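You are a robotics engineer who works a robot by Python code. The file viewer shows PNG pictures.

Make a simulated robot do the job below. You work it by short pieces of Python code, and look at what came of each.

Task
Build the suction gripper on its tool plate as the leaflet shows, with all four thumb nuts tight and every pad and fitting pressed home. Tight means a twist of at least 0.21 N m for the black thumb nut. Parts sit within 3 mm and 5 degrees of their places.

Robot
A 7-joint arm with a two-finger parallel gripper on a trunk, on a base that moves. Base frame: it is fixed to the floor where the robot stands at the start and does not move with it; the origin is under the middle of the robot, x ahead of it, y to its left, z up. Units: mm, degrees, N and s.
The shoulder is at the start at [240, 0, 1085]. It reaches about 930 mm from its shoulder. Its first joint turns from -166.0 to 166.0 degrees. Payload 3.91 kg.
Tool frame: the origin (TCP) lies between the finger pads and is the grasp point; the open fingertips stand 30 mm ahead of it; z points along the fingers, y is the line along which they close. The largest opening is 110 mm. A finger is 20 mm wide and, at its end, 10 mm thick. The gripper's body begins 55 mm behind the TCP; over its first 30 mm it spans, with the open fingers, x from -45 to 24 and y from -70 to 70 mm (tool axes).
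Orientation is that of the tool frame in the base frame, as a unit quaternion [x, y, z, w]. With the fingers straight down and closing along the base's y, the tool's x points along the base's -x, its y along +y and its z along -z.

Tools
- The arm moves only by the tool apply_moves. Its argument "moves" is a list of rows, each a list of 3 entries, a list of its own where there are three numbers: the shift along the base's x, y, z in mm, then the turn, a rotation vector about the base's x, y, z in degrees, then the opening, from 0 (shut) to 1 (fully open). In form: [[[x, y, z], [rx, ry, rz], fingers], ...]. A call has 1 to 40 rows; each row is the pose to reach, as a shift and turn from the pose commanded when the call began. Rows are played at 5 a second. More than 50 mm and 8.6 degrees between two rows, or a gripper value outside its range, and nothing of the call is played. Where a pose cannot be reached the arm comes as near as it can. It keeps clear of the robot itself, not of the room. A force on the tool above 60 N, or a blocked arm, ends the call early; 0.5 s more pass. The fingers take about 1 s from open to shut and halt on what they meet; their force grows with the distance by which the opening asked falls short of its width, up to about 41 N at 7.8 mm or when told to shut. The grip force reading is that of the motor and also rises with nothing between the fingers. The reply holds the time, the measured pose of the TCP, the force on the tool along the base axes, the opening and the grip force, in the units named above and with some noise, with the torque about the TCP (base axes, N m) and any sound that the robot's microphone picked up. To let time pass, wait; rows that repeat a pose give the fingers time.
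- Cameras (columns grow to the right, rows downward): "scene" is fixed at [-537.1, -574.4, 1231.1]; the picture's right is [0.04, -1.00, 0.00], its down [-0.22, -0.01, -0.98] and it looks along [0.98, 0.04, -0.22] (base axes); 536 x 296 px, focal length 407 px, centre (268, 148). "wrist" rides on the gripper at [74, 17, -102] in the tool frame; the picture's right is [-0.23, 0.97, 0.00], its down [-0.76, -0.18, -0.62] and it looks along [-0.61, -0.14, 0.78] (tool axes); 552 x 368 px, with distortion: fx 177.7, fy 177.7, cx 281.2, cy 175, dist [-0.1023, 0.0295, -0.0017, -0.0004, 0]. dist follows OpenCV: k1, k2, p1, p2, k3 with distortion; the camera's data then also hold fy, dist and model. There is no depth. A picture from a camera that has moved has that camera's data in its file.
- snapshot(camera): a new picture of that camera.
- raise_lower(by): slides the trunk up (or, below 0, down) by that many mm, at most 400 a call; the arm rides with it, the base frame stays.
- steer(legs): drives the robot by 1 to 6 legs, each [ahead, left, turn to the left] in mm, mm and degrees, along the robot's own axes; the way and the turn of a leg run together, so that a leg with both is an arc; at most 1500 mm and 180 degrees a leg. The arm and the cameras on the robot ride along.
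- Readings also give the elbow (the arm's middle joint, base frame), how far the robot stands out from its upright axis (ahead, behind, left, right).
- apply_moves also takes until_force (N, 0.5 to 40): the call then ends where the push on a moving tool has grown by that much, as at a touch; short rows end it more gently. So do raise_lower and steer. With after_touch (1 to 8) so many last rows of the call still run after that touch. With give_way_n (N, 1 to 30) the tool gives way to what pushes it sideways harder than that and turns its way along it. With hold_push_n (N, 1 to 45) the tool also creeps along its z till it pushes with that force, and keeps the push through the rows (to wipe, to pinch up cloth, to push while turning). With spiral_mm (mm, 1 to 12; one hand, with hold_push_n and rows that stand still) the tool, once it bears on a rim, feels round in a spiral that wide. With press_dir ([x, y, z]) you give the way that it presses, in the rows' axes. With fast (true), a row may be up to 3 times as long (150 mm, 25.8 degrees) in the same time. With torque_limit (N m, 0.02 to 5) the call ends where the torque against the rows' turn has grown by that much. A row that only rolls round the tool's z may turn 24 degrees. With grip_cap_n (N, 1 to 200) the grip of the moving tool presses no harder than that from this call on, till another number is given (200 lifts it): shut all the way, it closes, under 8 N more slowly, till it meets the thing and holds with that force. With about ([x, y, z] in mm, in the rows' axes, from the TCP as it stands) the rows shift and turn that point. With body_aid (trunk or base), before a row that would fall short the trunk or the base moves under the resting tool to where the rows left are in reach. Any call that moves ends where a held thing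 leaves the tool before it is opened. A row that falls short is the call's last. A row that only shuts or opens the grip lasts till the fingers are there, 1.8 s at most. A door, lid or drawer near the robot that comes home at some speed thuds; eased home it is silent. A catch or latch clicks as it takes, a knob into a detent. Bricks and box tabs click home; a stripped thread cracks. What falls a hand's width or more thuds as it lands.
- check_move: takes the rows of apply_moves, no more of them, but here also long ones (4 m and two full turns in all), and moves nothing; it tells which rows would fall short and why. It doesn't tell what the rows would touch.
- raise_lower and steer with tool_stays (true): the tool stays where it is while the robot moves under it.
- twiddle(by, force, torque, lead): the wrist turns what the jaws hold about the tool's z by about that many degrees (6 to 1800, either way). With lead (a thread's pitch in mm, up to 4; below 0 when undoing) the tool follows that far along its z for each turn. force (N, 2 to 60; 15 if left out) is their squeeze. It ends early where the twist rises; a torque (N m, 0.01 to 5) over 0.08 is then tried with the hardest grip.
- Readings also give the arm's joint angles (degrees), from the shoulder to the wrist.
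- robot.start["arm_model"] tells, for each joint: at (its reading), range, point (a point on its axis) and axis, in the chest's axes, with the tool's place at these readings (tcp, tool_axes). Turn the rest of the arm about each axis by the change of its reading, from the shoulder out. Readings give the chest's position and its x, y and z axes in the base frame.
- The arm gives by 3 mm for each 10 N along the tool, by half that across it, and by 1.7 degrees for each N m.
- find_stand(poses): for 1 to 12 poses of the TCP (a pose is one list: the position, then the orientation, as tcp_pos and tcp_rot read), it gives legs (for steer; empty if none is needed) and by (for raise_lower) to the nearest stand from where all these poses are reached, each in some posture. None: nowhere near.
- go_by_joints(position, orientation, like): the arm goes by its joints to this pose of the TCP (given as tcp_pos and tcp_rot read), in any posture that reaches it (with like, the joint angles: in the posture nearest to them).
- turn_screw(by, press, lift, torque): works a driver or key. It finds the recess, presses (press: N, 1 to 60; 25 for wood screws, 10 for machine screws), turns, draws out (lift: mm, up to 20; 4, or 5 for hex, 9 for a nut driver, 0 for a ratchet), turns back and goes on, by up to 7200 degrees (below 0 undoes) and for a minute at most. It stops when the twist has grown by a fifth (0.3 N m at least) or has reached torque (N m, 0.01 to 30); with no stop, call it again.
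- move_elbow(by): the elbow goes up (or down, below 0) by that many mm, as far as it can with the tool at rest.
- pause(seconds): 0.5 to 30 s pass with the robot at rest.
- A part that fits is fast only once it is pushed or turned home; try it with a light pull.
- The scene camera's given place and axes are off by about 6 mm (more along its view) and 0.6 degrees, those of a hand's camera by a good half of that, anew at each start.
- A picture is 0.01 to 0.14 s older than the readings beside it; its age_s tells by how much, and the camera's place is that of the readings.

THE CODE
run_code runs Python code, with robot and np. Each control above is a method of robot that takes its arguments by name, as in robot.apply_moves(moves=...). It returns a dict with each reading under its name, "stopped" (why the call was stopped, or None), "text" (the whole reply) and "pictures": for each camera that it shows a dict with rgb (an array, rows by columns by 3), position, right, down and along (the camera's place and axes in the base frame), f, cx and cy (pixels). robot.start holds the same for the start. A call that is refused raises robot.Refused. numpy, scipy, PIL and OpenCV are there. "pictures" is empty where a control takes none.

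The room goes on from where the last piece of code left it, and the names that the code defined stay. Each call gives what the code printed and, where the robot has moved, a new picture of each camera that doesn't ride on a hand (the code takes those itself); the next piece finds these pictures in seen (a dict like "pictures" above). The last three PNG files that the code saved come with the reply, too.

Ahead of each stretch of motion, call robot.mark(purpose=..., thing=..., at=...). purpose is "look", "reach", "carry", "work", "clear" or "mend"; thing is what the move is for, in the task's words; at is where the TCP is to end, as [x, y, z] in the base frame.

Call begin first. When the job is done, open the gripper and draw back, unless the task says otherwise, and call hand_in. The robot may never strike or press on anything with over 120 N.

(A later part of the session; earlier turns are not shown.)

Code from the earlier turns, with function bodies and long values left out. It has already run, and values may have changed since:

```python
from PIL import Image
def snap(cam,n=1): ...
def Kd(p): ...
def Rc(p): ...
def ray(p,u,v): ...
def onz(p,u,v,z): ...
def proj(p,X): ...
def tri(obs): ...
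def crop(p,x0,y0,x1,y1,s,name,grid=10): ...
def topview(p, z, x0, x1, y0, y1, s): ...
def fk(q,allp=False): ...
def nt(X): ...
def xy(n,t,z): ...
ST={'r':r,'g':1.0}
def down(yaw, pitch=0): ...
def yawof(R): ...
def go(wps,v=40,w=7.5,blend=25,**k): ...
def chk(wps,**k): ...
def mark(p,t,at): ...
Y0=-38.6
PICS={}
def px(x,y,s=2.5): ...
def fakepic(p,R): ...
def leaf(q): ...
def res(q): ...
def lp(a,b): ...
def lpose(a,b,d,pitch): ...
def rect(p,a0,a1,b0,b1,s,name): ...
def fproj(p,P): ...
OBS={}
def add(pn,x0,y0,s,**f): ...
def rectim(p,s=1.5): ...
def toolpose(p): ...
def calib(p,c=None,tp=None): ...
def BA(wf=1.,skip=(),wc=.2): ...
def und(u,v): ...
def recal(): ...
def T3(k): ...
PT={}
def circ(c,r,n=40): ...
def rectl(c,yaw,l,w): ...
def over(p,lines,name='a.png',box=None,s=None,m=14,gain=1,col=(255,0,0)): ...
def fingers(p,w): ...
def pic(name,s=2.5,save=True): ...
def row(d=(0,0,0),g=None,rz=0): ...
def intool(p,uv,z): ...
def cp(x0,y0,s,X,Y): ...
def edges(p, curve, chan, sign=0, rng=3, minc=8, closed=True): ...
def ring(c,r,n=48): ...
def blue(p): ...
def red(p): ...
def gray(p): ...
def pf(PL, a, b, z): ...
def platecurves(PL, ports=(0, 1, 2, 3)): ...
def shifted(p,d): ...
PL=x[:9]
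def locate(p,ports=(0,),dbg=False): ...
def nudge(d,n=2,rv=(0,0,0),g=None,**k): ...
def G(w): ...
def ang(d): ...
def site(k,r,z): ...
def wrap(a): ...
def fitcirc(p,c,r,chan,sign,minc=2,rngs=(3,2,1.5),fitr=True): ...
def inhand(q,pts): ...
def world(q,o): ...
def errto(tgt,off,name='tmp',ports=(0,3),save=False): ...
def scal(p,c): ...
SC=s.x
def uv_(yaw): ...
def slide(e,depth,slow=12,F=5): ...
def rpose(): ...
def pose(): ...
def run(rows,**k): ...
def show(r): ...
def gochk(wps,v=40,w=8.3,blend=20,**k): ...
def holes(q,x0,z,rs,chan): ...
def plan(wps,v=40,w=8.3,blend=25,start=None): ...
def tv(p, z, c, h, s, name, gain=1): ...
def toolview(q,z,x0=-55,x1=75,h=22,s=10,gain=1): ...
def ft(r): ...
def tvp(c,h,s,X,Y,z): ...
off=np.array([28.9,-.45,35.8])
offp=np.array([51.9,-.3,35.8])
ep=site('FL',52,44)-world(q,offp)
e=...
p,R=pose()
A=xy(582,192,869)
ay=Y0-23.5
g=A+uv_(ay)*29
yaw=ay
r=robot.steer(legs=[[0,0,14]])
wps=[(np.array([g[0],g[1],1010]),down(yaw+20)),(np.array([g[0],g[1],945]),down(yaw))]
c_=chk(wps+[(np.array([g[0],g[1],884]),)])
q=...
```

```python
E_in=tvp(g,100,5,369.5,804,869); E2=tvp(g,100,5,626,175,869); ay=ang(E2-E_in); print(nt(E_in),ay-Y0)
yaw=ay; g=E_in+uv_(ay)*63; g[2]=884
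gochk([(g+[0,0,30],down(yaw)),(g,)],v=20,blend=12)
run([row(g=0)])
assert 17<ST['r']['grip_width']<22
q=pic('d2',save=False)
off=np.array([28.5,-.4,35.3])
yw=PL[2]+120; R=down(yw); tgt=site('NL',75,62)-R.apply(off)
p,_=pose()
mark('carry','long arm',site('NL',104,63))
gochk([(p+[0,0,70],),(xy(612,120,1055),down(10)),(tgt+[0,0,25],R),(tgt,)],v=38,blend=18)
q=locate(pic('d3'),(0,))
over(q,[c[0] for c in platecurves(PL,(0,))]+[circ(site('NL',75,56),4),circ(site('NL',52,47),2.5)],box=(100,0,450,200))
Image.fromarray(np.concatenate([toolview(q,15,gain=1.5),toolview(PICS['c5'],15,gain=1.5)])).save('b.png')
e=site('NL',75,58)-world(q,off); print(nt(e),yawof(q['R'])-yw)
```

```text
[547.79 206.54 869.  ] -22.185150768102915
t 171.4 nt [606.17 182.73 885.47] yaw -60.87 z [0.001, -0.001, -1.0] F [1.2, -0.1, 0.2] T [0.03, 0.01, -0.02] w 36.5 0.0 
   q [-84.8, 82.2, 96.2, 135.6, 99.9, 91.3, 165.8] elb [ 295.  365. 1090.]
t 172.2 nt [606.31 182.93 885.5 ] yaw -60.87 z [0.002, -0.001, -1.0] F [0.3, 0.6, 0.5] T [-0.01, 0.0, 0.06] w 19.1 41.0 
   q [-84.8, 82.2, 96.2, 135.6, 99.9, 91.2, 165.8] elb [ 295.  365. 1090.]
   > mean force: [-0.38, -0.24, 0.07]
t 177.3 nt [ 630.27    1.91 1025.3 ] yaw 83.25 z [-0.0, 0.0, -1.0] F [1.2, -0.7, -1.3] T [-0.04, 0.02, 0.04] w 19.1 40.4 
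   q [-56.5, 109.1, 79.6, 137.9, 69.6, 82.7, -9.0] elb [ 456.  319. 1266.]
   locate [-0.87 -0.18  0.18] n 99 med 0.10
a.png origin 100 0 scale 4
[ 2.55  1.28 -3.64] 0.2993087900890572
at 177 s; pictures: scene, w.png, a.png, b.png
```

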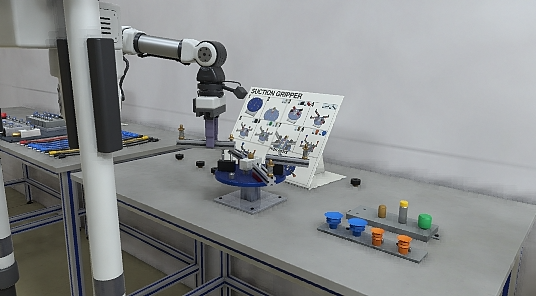

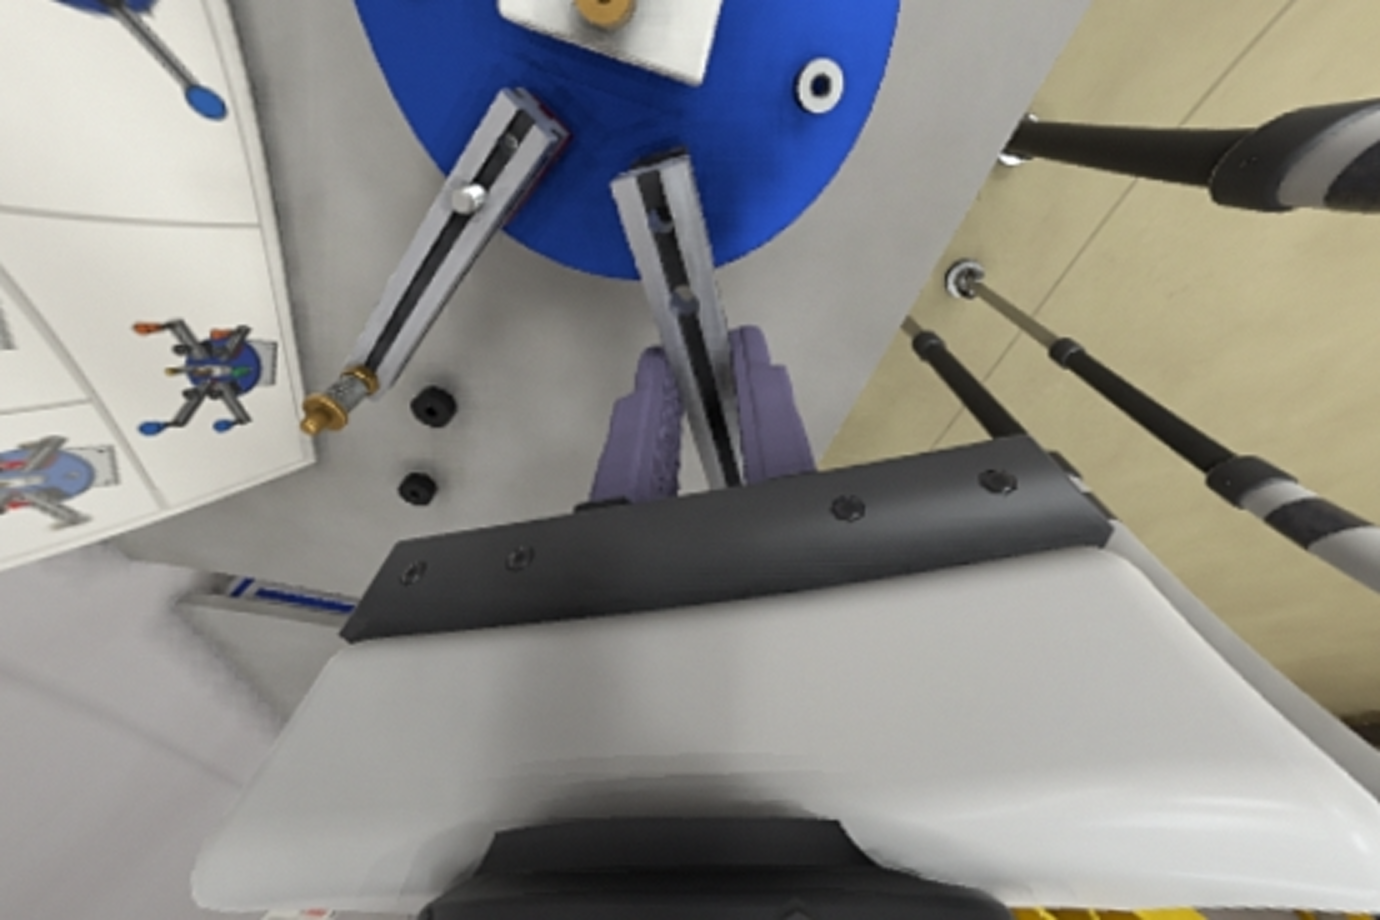

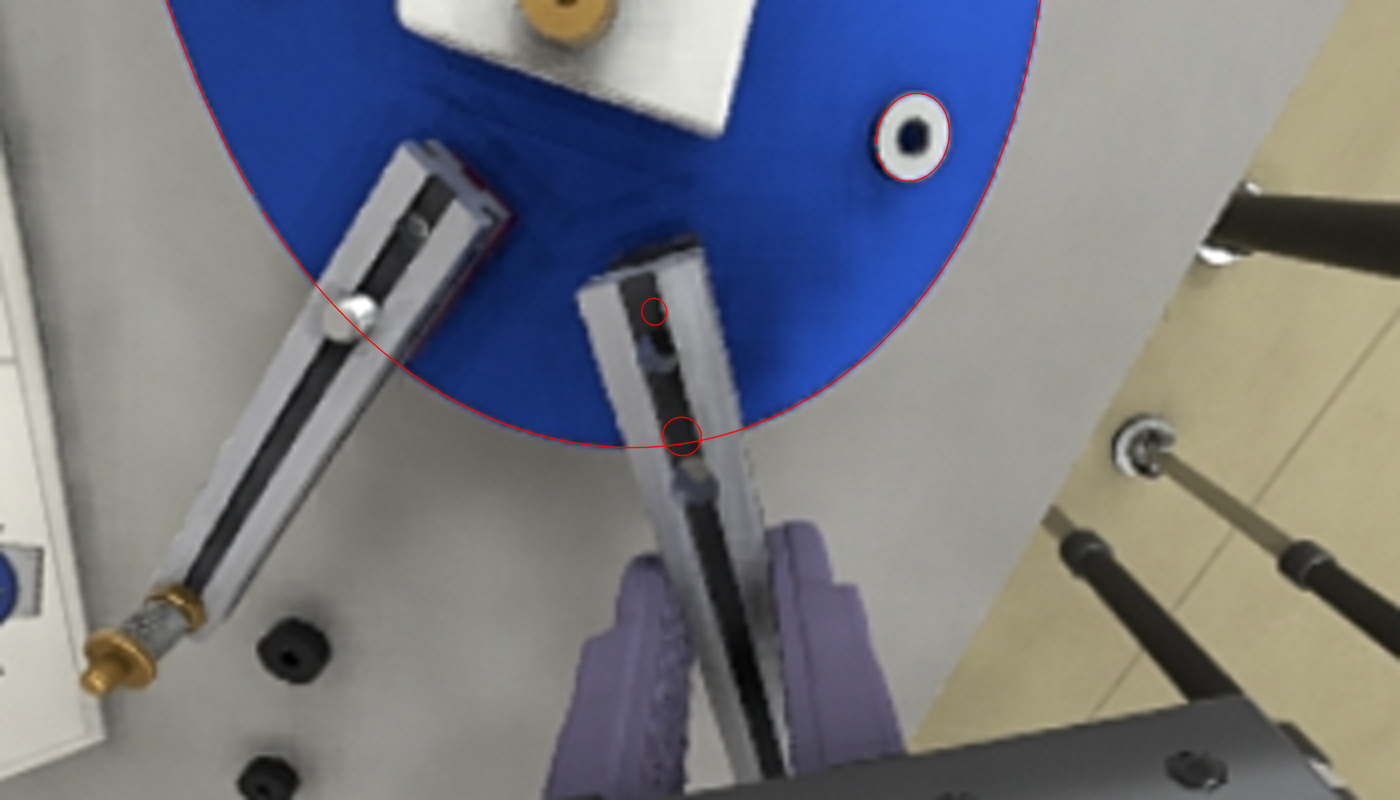

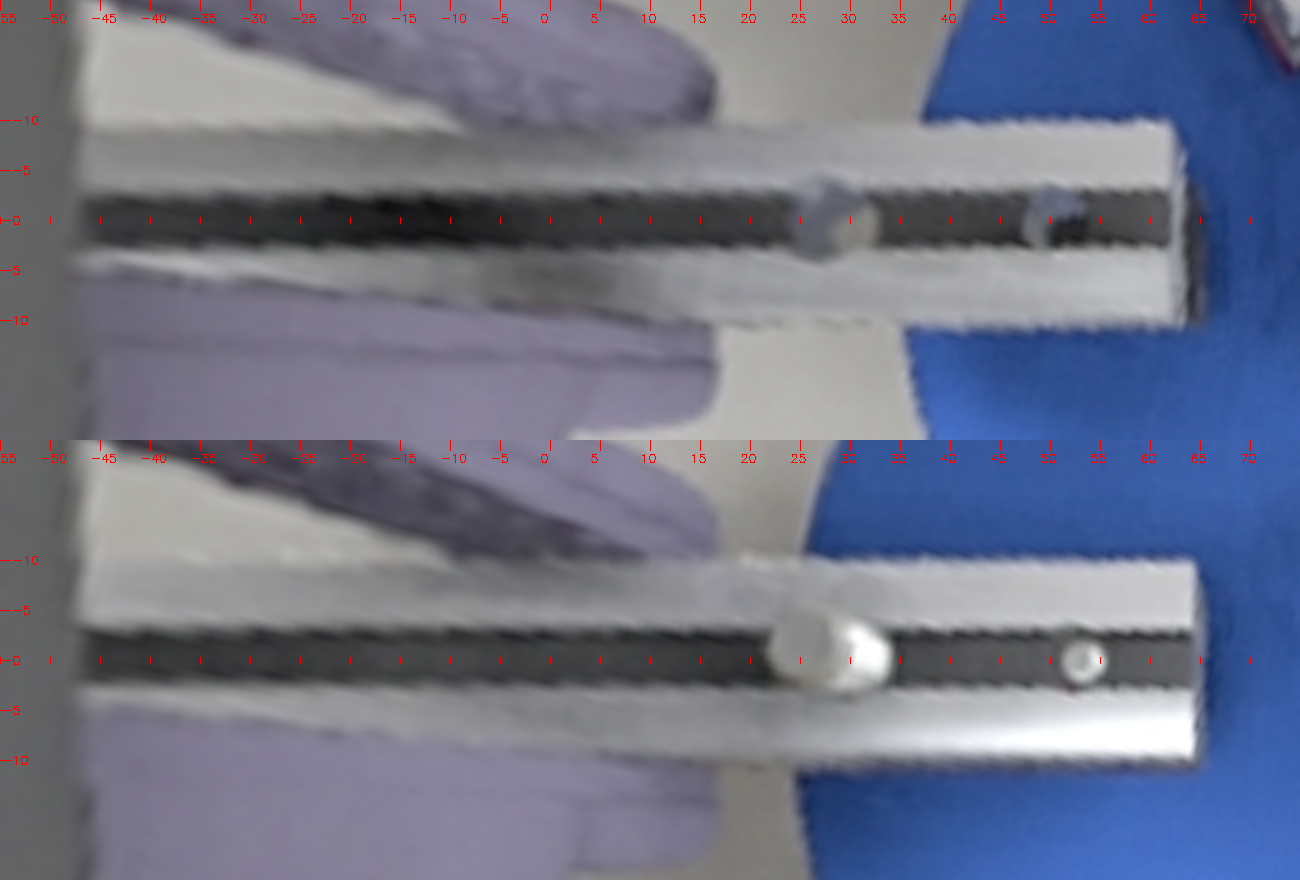

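```python
off=np.array([27.3,-.1,35.]); offp=np.array([50.3,-.2,35.])
e=site('NL',75,58)-world(q,off); nudge(e,2,rv=(0,0,-.2))
e,q=errto(site('NL',75,56),off,'d4',ports=(0,)); ep=site('NL',52,56)-world(q,offp); print(nt(ep))
e=(e+ep)/2
if np.hypot(*e[:2])<1.3:
    r=slide(e,28.5-e[2],slow=16,F=6); ft(r); e,q=errto(site('NL',52,28),offp,'d5',ports=(0,),save=True); print(ST['Rc'].inv().apply(e))
    Image.fromarray(toolview(q,15)).save('b.png')
```

```text
t 178.0 nt [ 635.19    1.75 1022.84] yaw 83.26 z [-0.002, 0.001, -1.0] F [-1.3, -0.2, -0.4] T [-0.01, 0.07, -0.04] w 19.1 41.0 
   q [-56.0, 108.8, 80.7, 137.3, 70.4, 82.4, -8.7] elb [ 463.  320. 1263.]
   locate [-1.45  0.22 -1.51] n 99 med 0.09
   err [-0.84  0.18 -1.76]
[-1.04  0.06 -1.74]
t 180.9 nt [634.87   1.89 993.37] yaw 82.83 z [0.0, -0.008, -1.0] F [-0.2, -0.1, 0.8] T [-0.1, -0.01, -0.01] w 19.1 41.3 
   q [-55.5, 107.2, 85.2, 138.8, 75.2, 79.8, -9.4] elb [ 468.  321. 1251.]
   > stopped in row 12: the force on the tool changed by as much as was asked; the commanded pose now lies on the row's line, as far along as the tool got
   tool F [ 0.13  0.19 -0.8 ] T [0.022, 0.098, 0.01]
   locate [-1.65  0.54 -0.59] n 97 med 0.11
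   err [-0.45 -0.01 -1.62]
[-0.23  0.39  1.62]
at 181 s; pictures: scene, w.png, b.png
```

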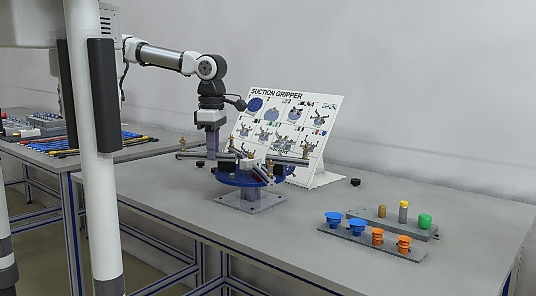

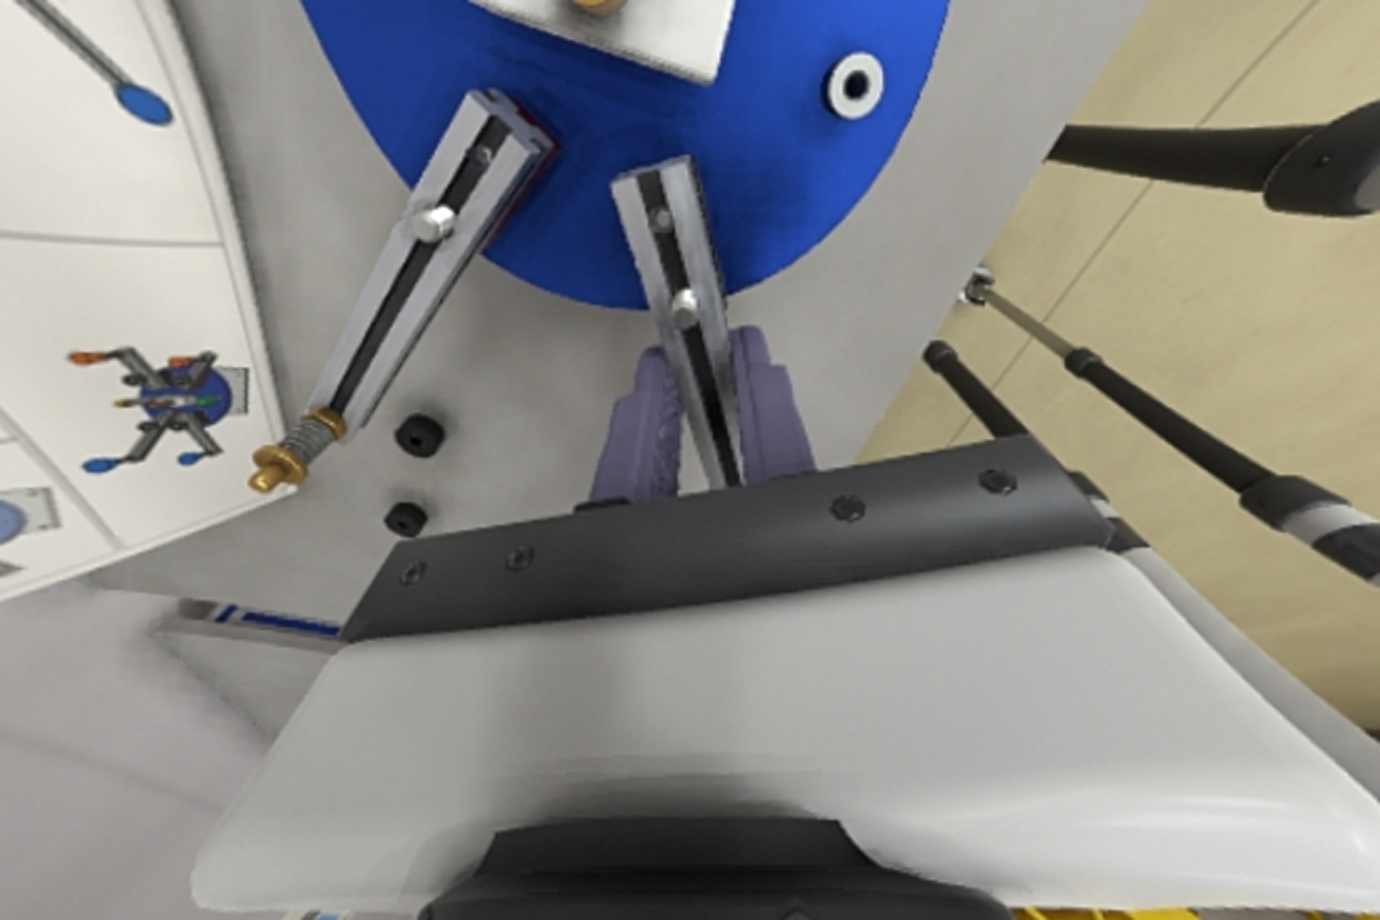

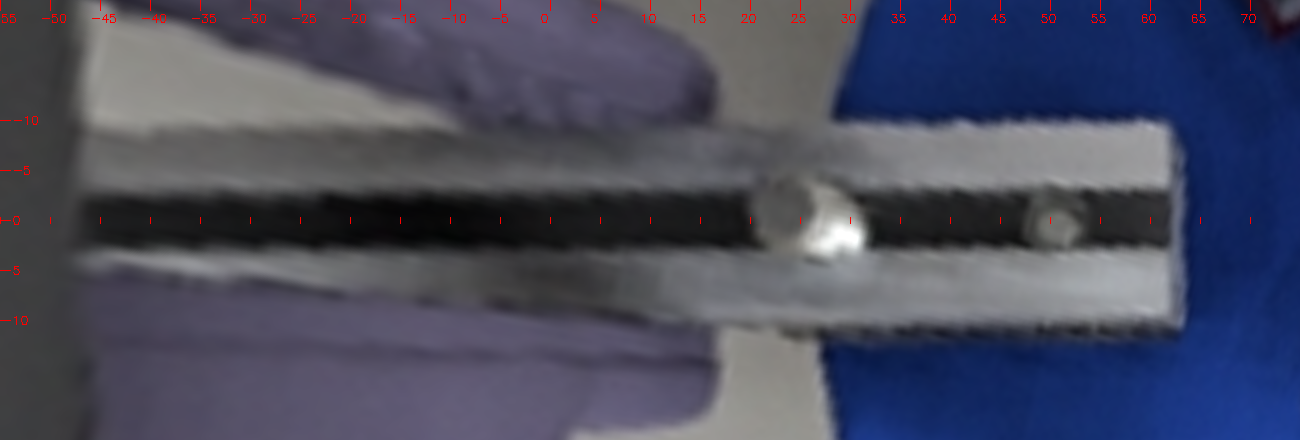

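```python
add('o2',0,0,2.5,n3=(986,158),n2=(1121,147)); add('e5',0,0,2.5,n3=(1127,357),n2=(1285,356)); add('d3',0,0,2.5,n3=(431,411),n2=(415,493)); add('d5',0,0,2.5,n3=(416,441)); add('o3',0,0,2.5,n3=(1221,227)); add('d1',0,0,2.5,n3=(1298,384))
add('L1',0,0,2.5,n2=(247,62),n1=(286,351)); add('b1',0,0,2.5,n1=(921,6))
add('r4',0,0,2.5,n4=(191,341)); add('r10',0,0,2.5,n4=(327,479)); add('c3',0,0,2.5,n4=(119,281)); add('b3',0,0,2.5,n4=(352,497))
for k in('n1','n2','n3','n4'):
    X,e=T3(k); PT[k]=X; print(k,nt(X),e)
X=PT['n3']
over(PICS['o2'],[circ(X,14),circ(X,4),circ(X-[0,0,12],14),circ(X-[0,0,19],8)],'a.png',gain=2)
X=PT['n2']
over(PICS['L1'],[circ(X,14),circ(X,4),circ(X-[0,0,12],14),circ(X-[0,0,19],8)],'b.png',gain=2)
S2=scal(seen['scene'],SC); X=PT['n4']
over(S2,[circ(X,14),circ(X-[0,0,12],14),circ(X-[0,0,19],8)],'c.png',gain=1.5,s=22)
```

```text
n1 [824.2  403.52 868.31] [ 0.1  0.7 -0.4 -0.1]
n2 [806.39 266.86 872.64] [-0.1  0.2 -0.3  0.4  0.1  1.1  0.3 -0.1]
n3 [1044.44  566.94  531.14] [ 50.6  11.   14.   -1.2 -17.4  11.2 -12.7   5.4  -8.3  29.  -61.3 -33.7]
n4 [1000.85 -225.05  865.73] [ 0.9  0.1 -0.6 -0.3 -0.6  0.2  0.5 -0. ]
a.png origin 424 54 scale 14
b.png origin 62 0 scale 14
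c.png origin 335 163 scale 22
at 181 s; pictures: a.png, b.png, c.png
```

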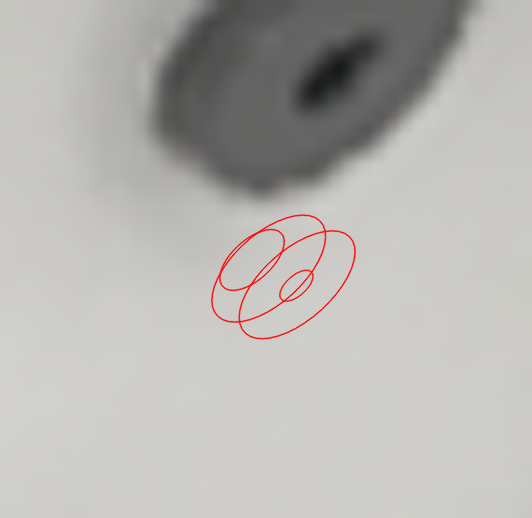

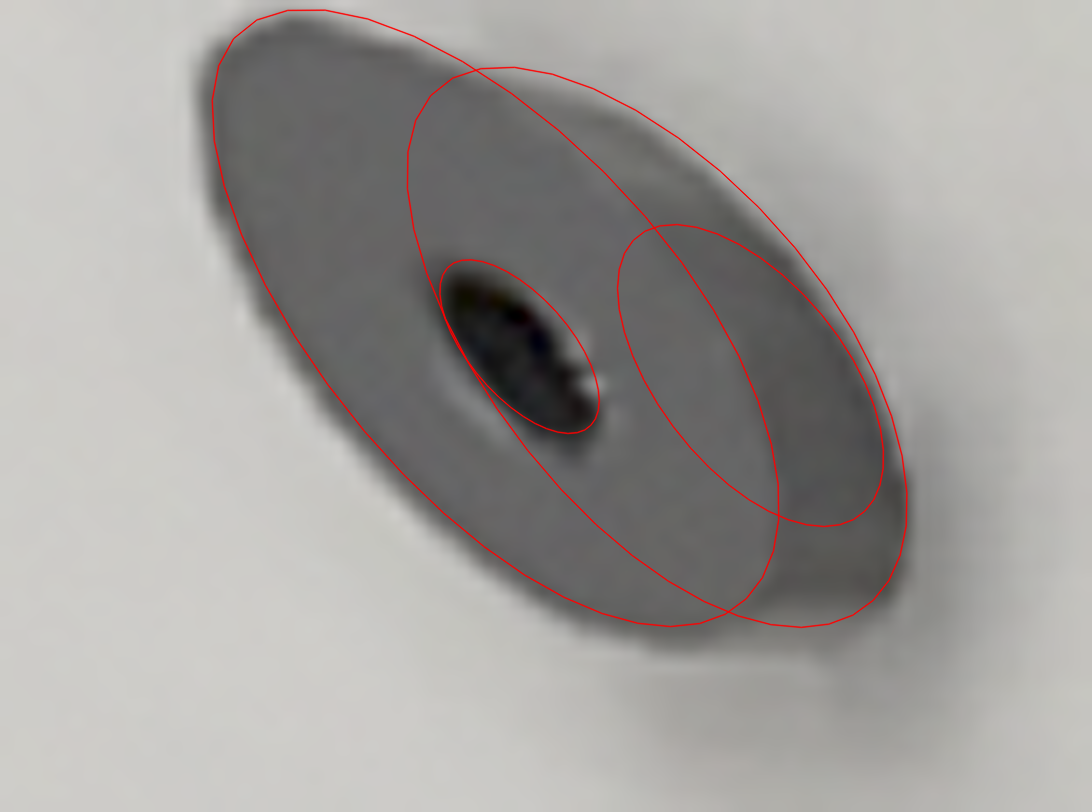

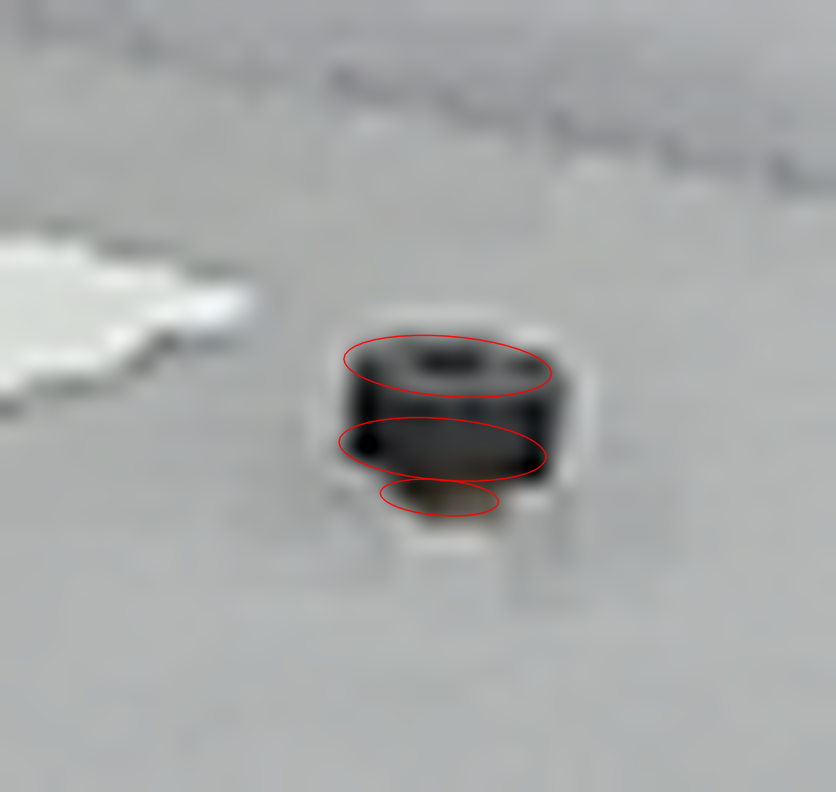

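```python
del OBS['n3']['d1']; X,e=T3('n3'); PT['n3']=X; print(nt(X),e)
p,R=pose()
mark('clear','long arm',p+[0,0,80])
run([row(g=G(44))])
g=np.array([X[0],X[1],888.]); yaw=235
mark('reach','thumb nut',g)
gochk([(p+[0,0,82],),(xy(740,175,1070),down(180)),(g+[0,0,125],down(yaw-8)),(g+[0,0,42],down(yaw))])
q=pic('n1')
Ht=fitcirc(q,np.array([X[0],X[1],869]),4,gray(q),-1,rngs=(4,3,2)); print(nt(Ht[0]),Ht[1:])
X=Ht[0]; over(q,[circ(X,14),circ(X,Ht[1]),circ(X-[0,0,12],14)],'a.png',gain=2)
```

```text
[788.5  168.95 870.04] [ 0.2  0.5 -0.3  0.6 -0.1  0.3  1.1  0.7 -0.4 -0.1]
t 181.6 nt [635.72   1.69 991.96] yaw 82.83 z [-0.0, 0.002, -1.0] F [0.2, -0.3, 0.3] T [0.0, -0.02, 0.0] w 44.3 0.0 
   q [-55.1, 107.4, 85.4, 138.5, 74.9, 80.1, -9.5] elb [ 470.  317. 1252.]
   > mean force: [-0.06, 0.33, 0.29]
t 186.9 nt [785.74 171.32 929.85] yaw -125.33 z [0.001, -0.004, -1.0] F [-0.4, 0.1, -0.2] T [-0.03, -0.01, 0.02] w 44.3 0.0 
   q [-55.3, 104.1, 102.2, 105.3, 79.2, 74.6, -125.8] elb [ 471.  333. 1225.]
[789.75 170.83 869.  ] (np.float64(4.711860014217606), 32, 0.12)
a.png origin 257 97 scale 14
at 187 s; pictures: scene, w.png, a.png
```

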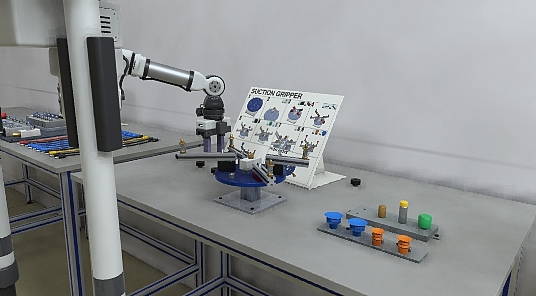

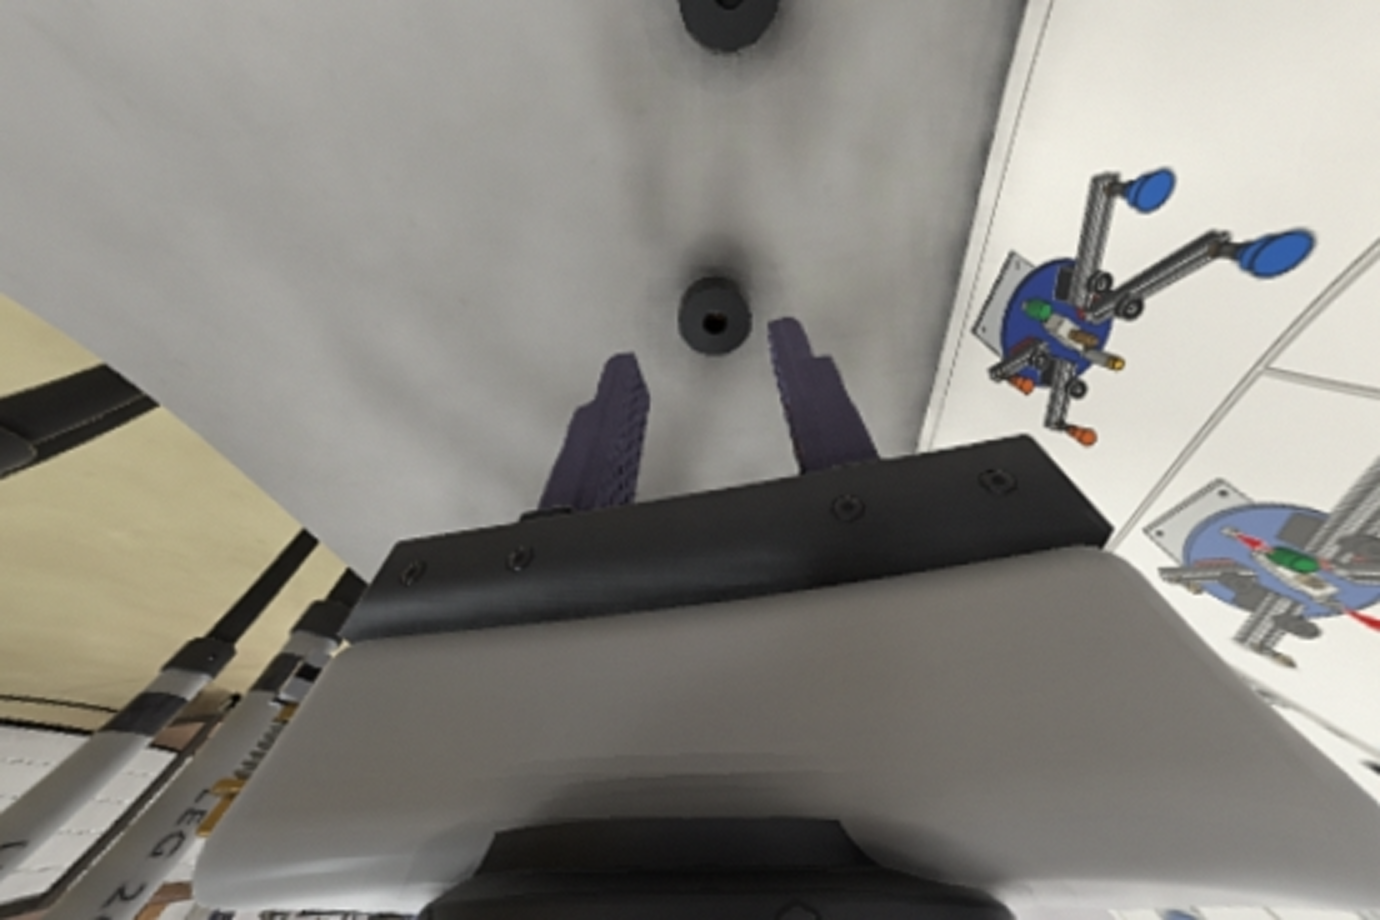

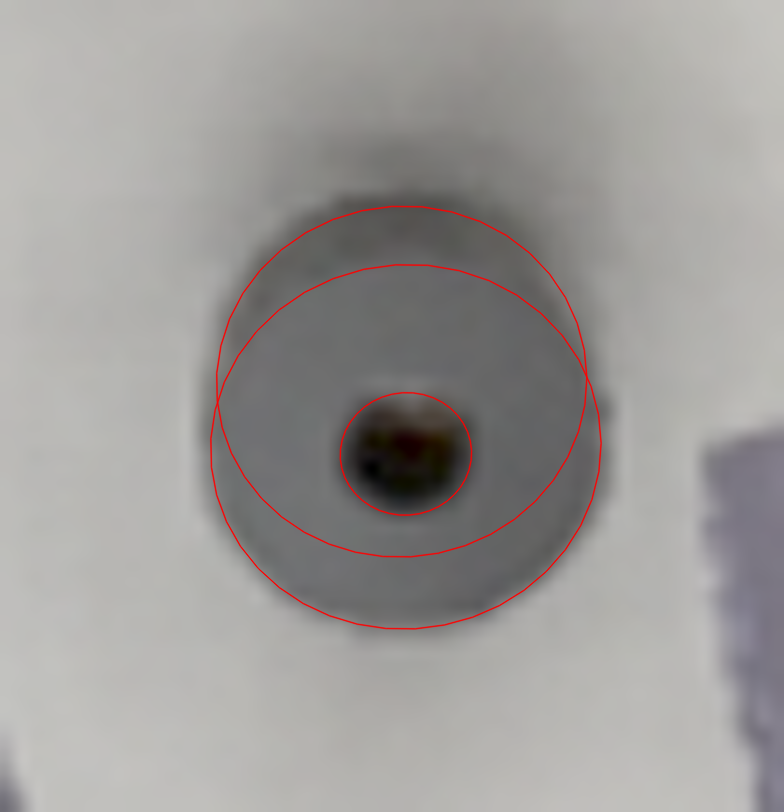

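```python
g=np.array([X[0],X[1],886.])
gochk([(g+[0,0,22],down(yaw)),(g,)],v=20,blend=10)
def nutfit(q,z,x0=0,y0=0):
    Ht=fitcirc(q,world(q,(x0,y0,z)),4.6,gray(q),-1,rngs=(4,3,2)); o=inhand(q,Ht[0]); print('   nut in hand',o,np.round(Ht[1:],2)); return o,Ht
q=pic('n2',save=False); o,Ht=nutfit(q,q['tcp'][2]-869)
X=Ht[0]; over(q,[circ(X,14.5),circ(X,Ht[1]),circ(X-[0,0,12],14.5)],'a.png',gain=2)
```

```text
t 188.2 nt [790.83 168.94 885.93] yaw -124.78 z [0.003, -0.004, -1.0] F [-0.1, 0.1, 0.8] T [-0.03, -0.05, 0.05] w 44.3 0.0 
   q [-53.4, 100.8, 106.4, 103.9, 83.1, 71.5, -127.0] elb [ 485.  328. 1201.]
   nut in hand [-0.28 -0.44 16.93] [ 4.89 32.    0.1 ]
a.png origin 249 115 scale 14
at 188 s; pictures: scene, a.png
```

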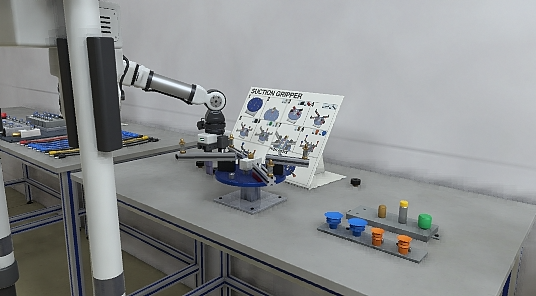

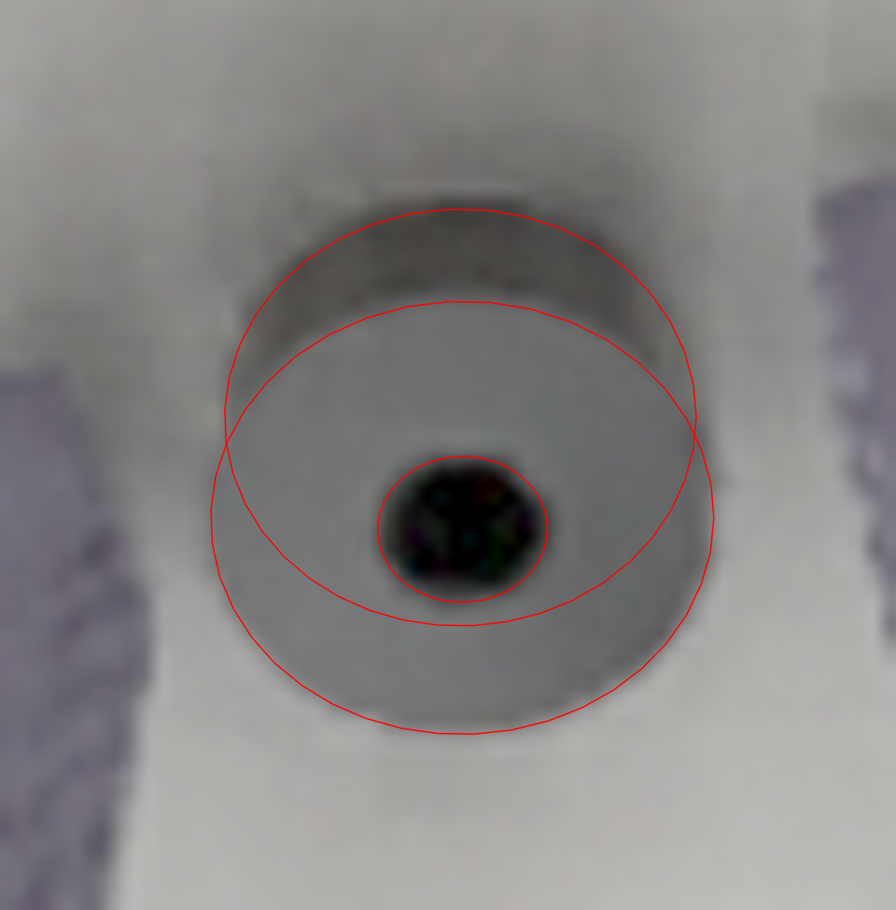

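```python
run([row(g=0)])
q=pic('n3',save=False); o,Ht=nutfit(q,17)
off=np.array([o[0],o[1],36.5])
R=down(235); tgt=site('FL',75,51)-R.apply(off); p,_=pose()
mark('carry','thumb nut',site('FL',75,80))
gochk([(np.array([p[0],p[1],1070]),),(np.array([tgt[0],tgt[1],1065]),R),(tgt,)],v=36,blend=22)
q=locate(pic('n4'),(0,3)); o,Ht=nutfit(q,17)
over(q,[c[0] for c in platecurves(PL,(0,3))]+[circ(site(k,75,z),3.5) for k,z in(('FR',56),('NL',56),('FL',44),('NR',44))]+[circ(*Ht[:2])])
e=site('FL',75,46)-world(q,off); print(nt(e))
```

```text
t 189.4 nt [790.03 169.08 886.73] yaw -124.74 z [-0.004, 0.002, -1.0] F [0.1, -0.4, 0.1] T [-0.01, 0.0, 0.03] w 28.5 40.9 
   q [-53.2, 100.8, 106.4, 103.6, 82.7, 71.8, -126.8] elb [ 483.  327. 1203.]
   > mean force: [0.03, -0.04, 0.04]
   nut in hand [-0.14 -0.18 17.  ] [ 4.87 32.    0.16]
t 192.6 nt [ 722.92  -17.63 1016.2 ] yaw -125.21 z [-0.005, 0.003, -1.0] F [-0.5, 0.4, -0.5] T [-0.02, -0.01, 0.0] w 28.5 40.6 
   q [-43.9, 110.0, 88.3, 121.4, 71.7, 81.2, -155.2] elb [ 527.  281. 1268.]
   locate [-0.14 -0.86 -0.41] n 118 med 0.11
   nut in hand [-0.22 -0.19 17.  ] [ 4.89 32.    0.22]
a.png origin 180 85 scale 6
[-0.1  -0.32 -4.76]
at 193 s; pictures: scene, w.png, a.png
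```

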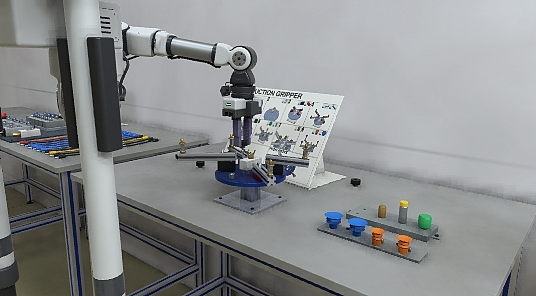

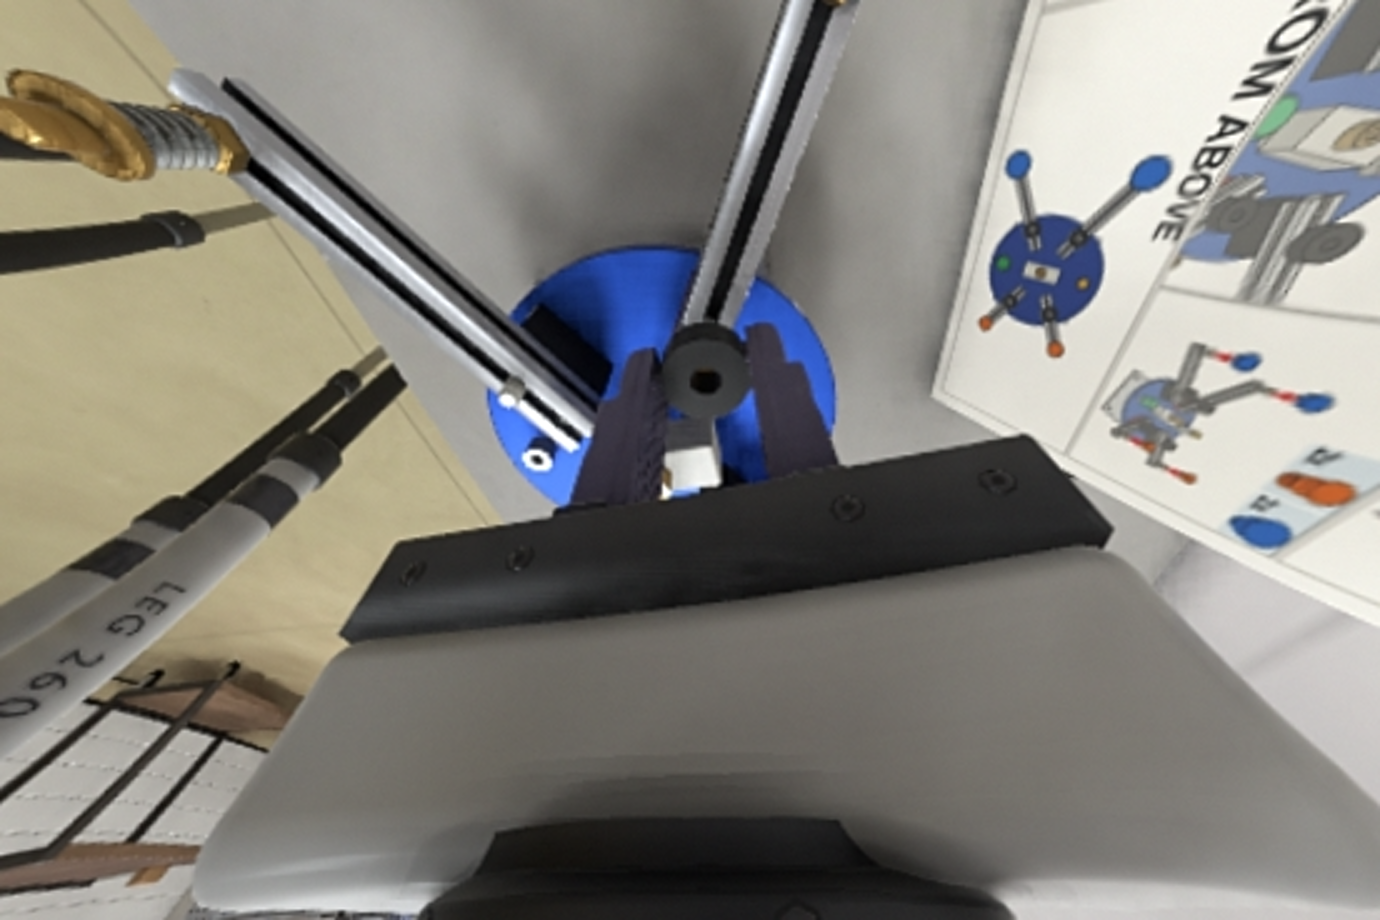

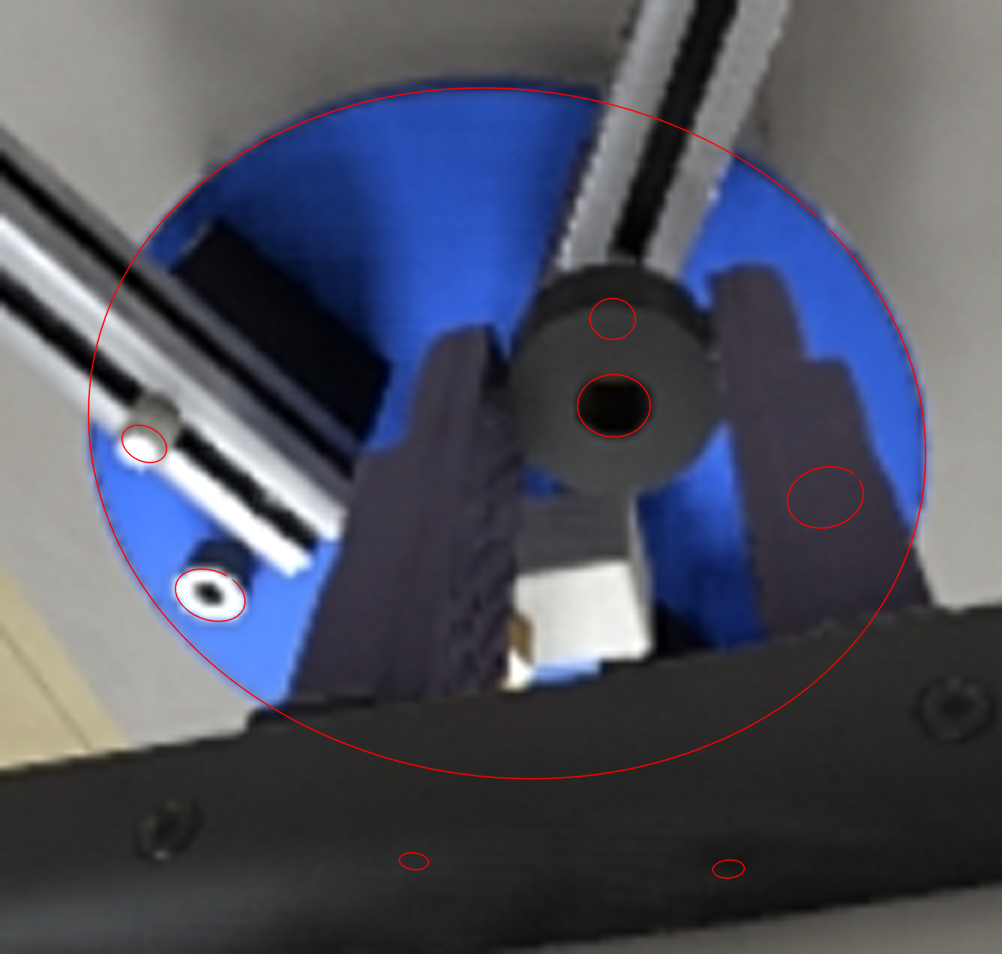

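```python
mark('work','thumb nut',site('FL',75,71))
e2=e*[1,1,0]
r=run([row(e2+[0,0,-z]) for z in (2,4,6,7.5,9,10.5,12,13.5,15,16.5,18)],until_force=3); ft(r)
e,q=errto(site('FL',75,44),off,'n5',ports=(0,)); o,Ht=nutfit(q,17)
```

```text
t 194.6 nt [ 723.28  -18.77 1004.81] yaw -125.18 z [-0.003, 0.005, -1.0] F [0.4, 0.8, 0.3] T [0.02, 0.01, -0.01] w 28.5 40.7 
   q [-43.6, 109.4, 89.7, 121.8, 73.0, 80.3, -155.6] elb [ 525.  279. 1262.]
   > stopped in row 8: the force on the tool changed by as much as was asked; the commanded pose now lies on the row's line, as far along as the tool got
   tool F [ 0.88 -0.13 -0.3 ] T [0.02, 0.011, 0.01]
   locate [-0.33  0.06  0.12] n 114 med 0.09
   err [-0.29 -0.19  4.11]
   nut in hand [-0.12 -0.15 17.  ] [ 5.01 32.    0.2 ]
at 195 s; pictures: scene
```

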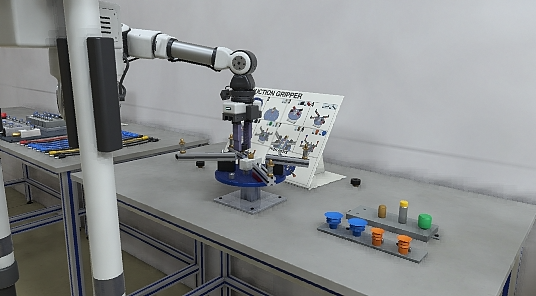

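```python
z0=q['tcp'][2]
rows=[row(rz=-a) for a in (10,30,52,74,96,118,140,162,184,206,228,250,272,292,304)]
r=run(rows,hold_push_n=3,torque_limit=.15); ft(r)
e,q=errto(site('FL',75,44),off,'n6',ports=(0,3),save=True); o,Ht=nutfit(q,17); print(q['tcp'][2]-z0)
```

```text
t 198.4 nt [ 722.65  -19.12 1003.54] yaw -68.95 z [-0.003, 0.0, -1.0] F [1.3, 3.4, 1.5] T [-0.02, 0.04, 0.02] w 28.5 41.3 
   q [-41.9, 91.0, 79.8, 121.8, 83.5, 98.1, 144.5] elb [ 542.  291. 1154.]
   tool F [ 2.71  2.43 -1.5 ] T [0.045, -0.004, -0.02]
   locate [-0.22  0.62  0.65] n 143 med 0.13
   err [-0.07 -0.19  4.85]
   nut in hand [-1.01  0.63 17.  ] [ 4.08 27.    0.2 ]
-0.7442301884206017
at 198 s; pictures: scene, w.png
```

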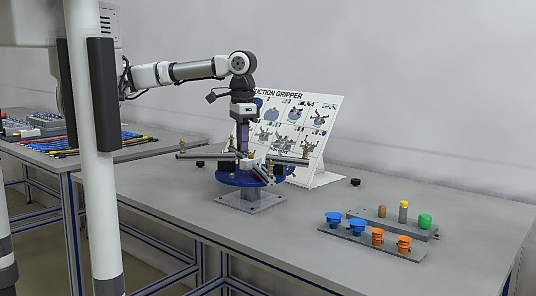

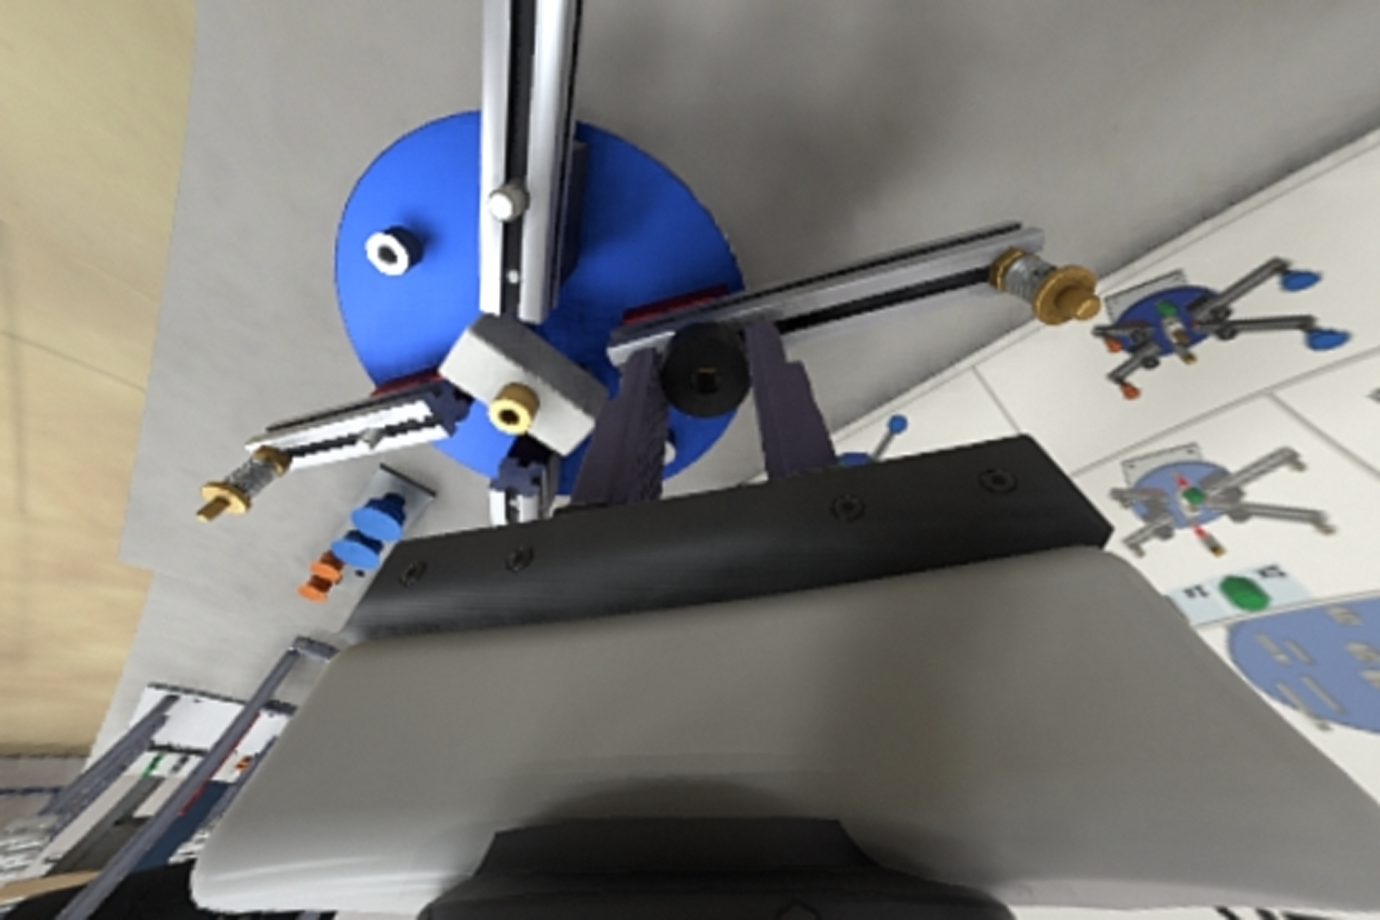

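```python
def tw(by=1800,torque=.33,force=15):
    r=robot.twiddle(by=by,force=force,torque=torque,lead=1.25); ST['r']=r; ST['Rc']=rpose()[1]; ST['g']=G(r['grip_width']); show(r); return r
r=tw()
e,q=errto(site('FL',75,44),off,'n7',ports=(0,3),save=True); print(q['tcp'][2]-z0)
```

```text
t 257.9 nt [ 722.56  -18.09 1000.13] yaw -69.62 z [-0.0, 0.006, -1.0] F [0.7, -0.1, 0.0] T [0.01, -0.01, 0.04] w 45.2 0.0 
   q [-42.6, 95.7, 83.0, 122.1, 81.3, 93.1, 145.7] elb [ 542.  291. 1186.]
   > mean force: [-0.15, -0.26, 0.11]
   > fingers rolled: 900.0
   > strokes: 6
   locate [-0.77 -0.22  0.13] n 168 med 0.13
   err [ 0.63 -0.6   8.78]
-4.671201136593709
at 258 s; pictures: scene, w.png
```

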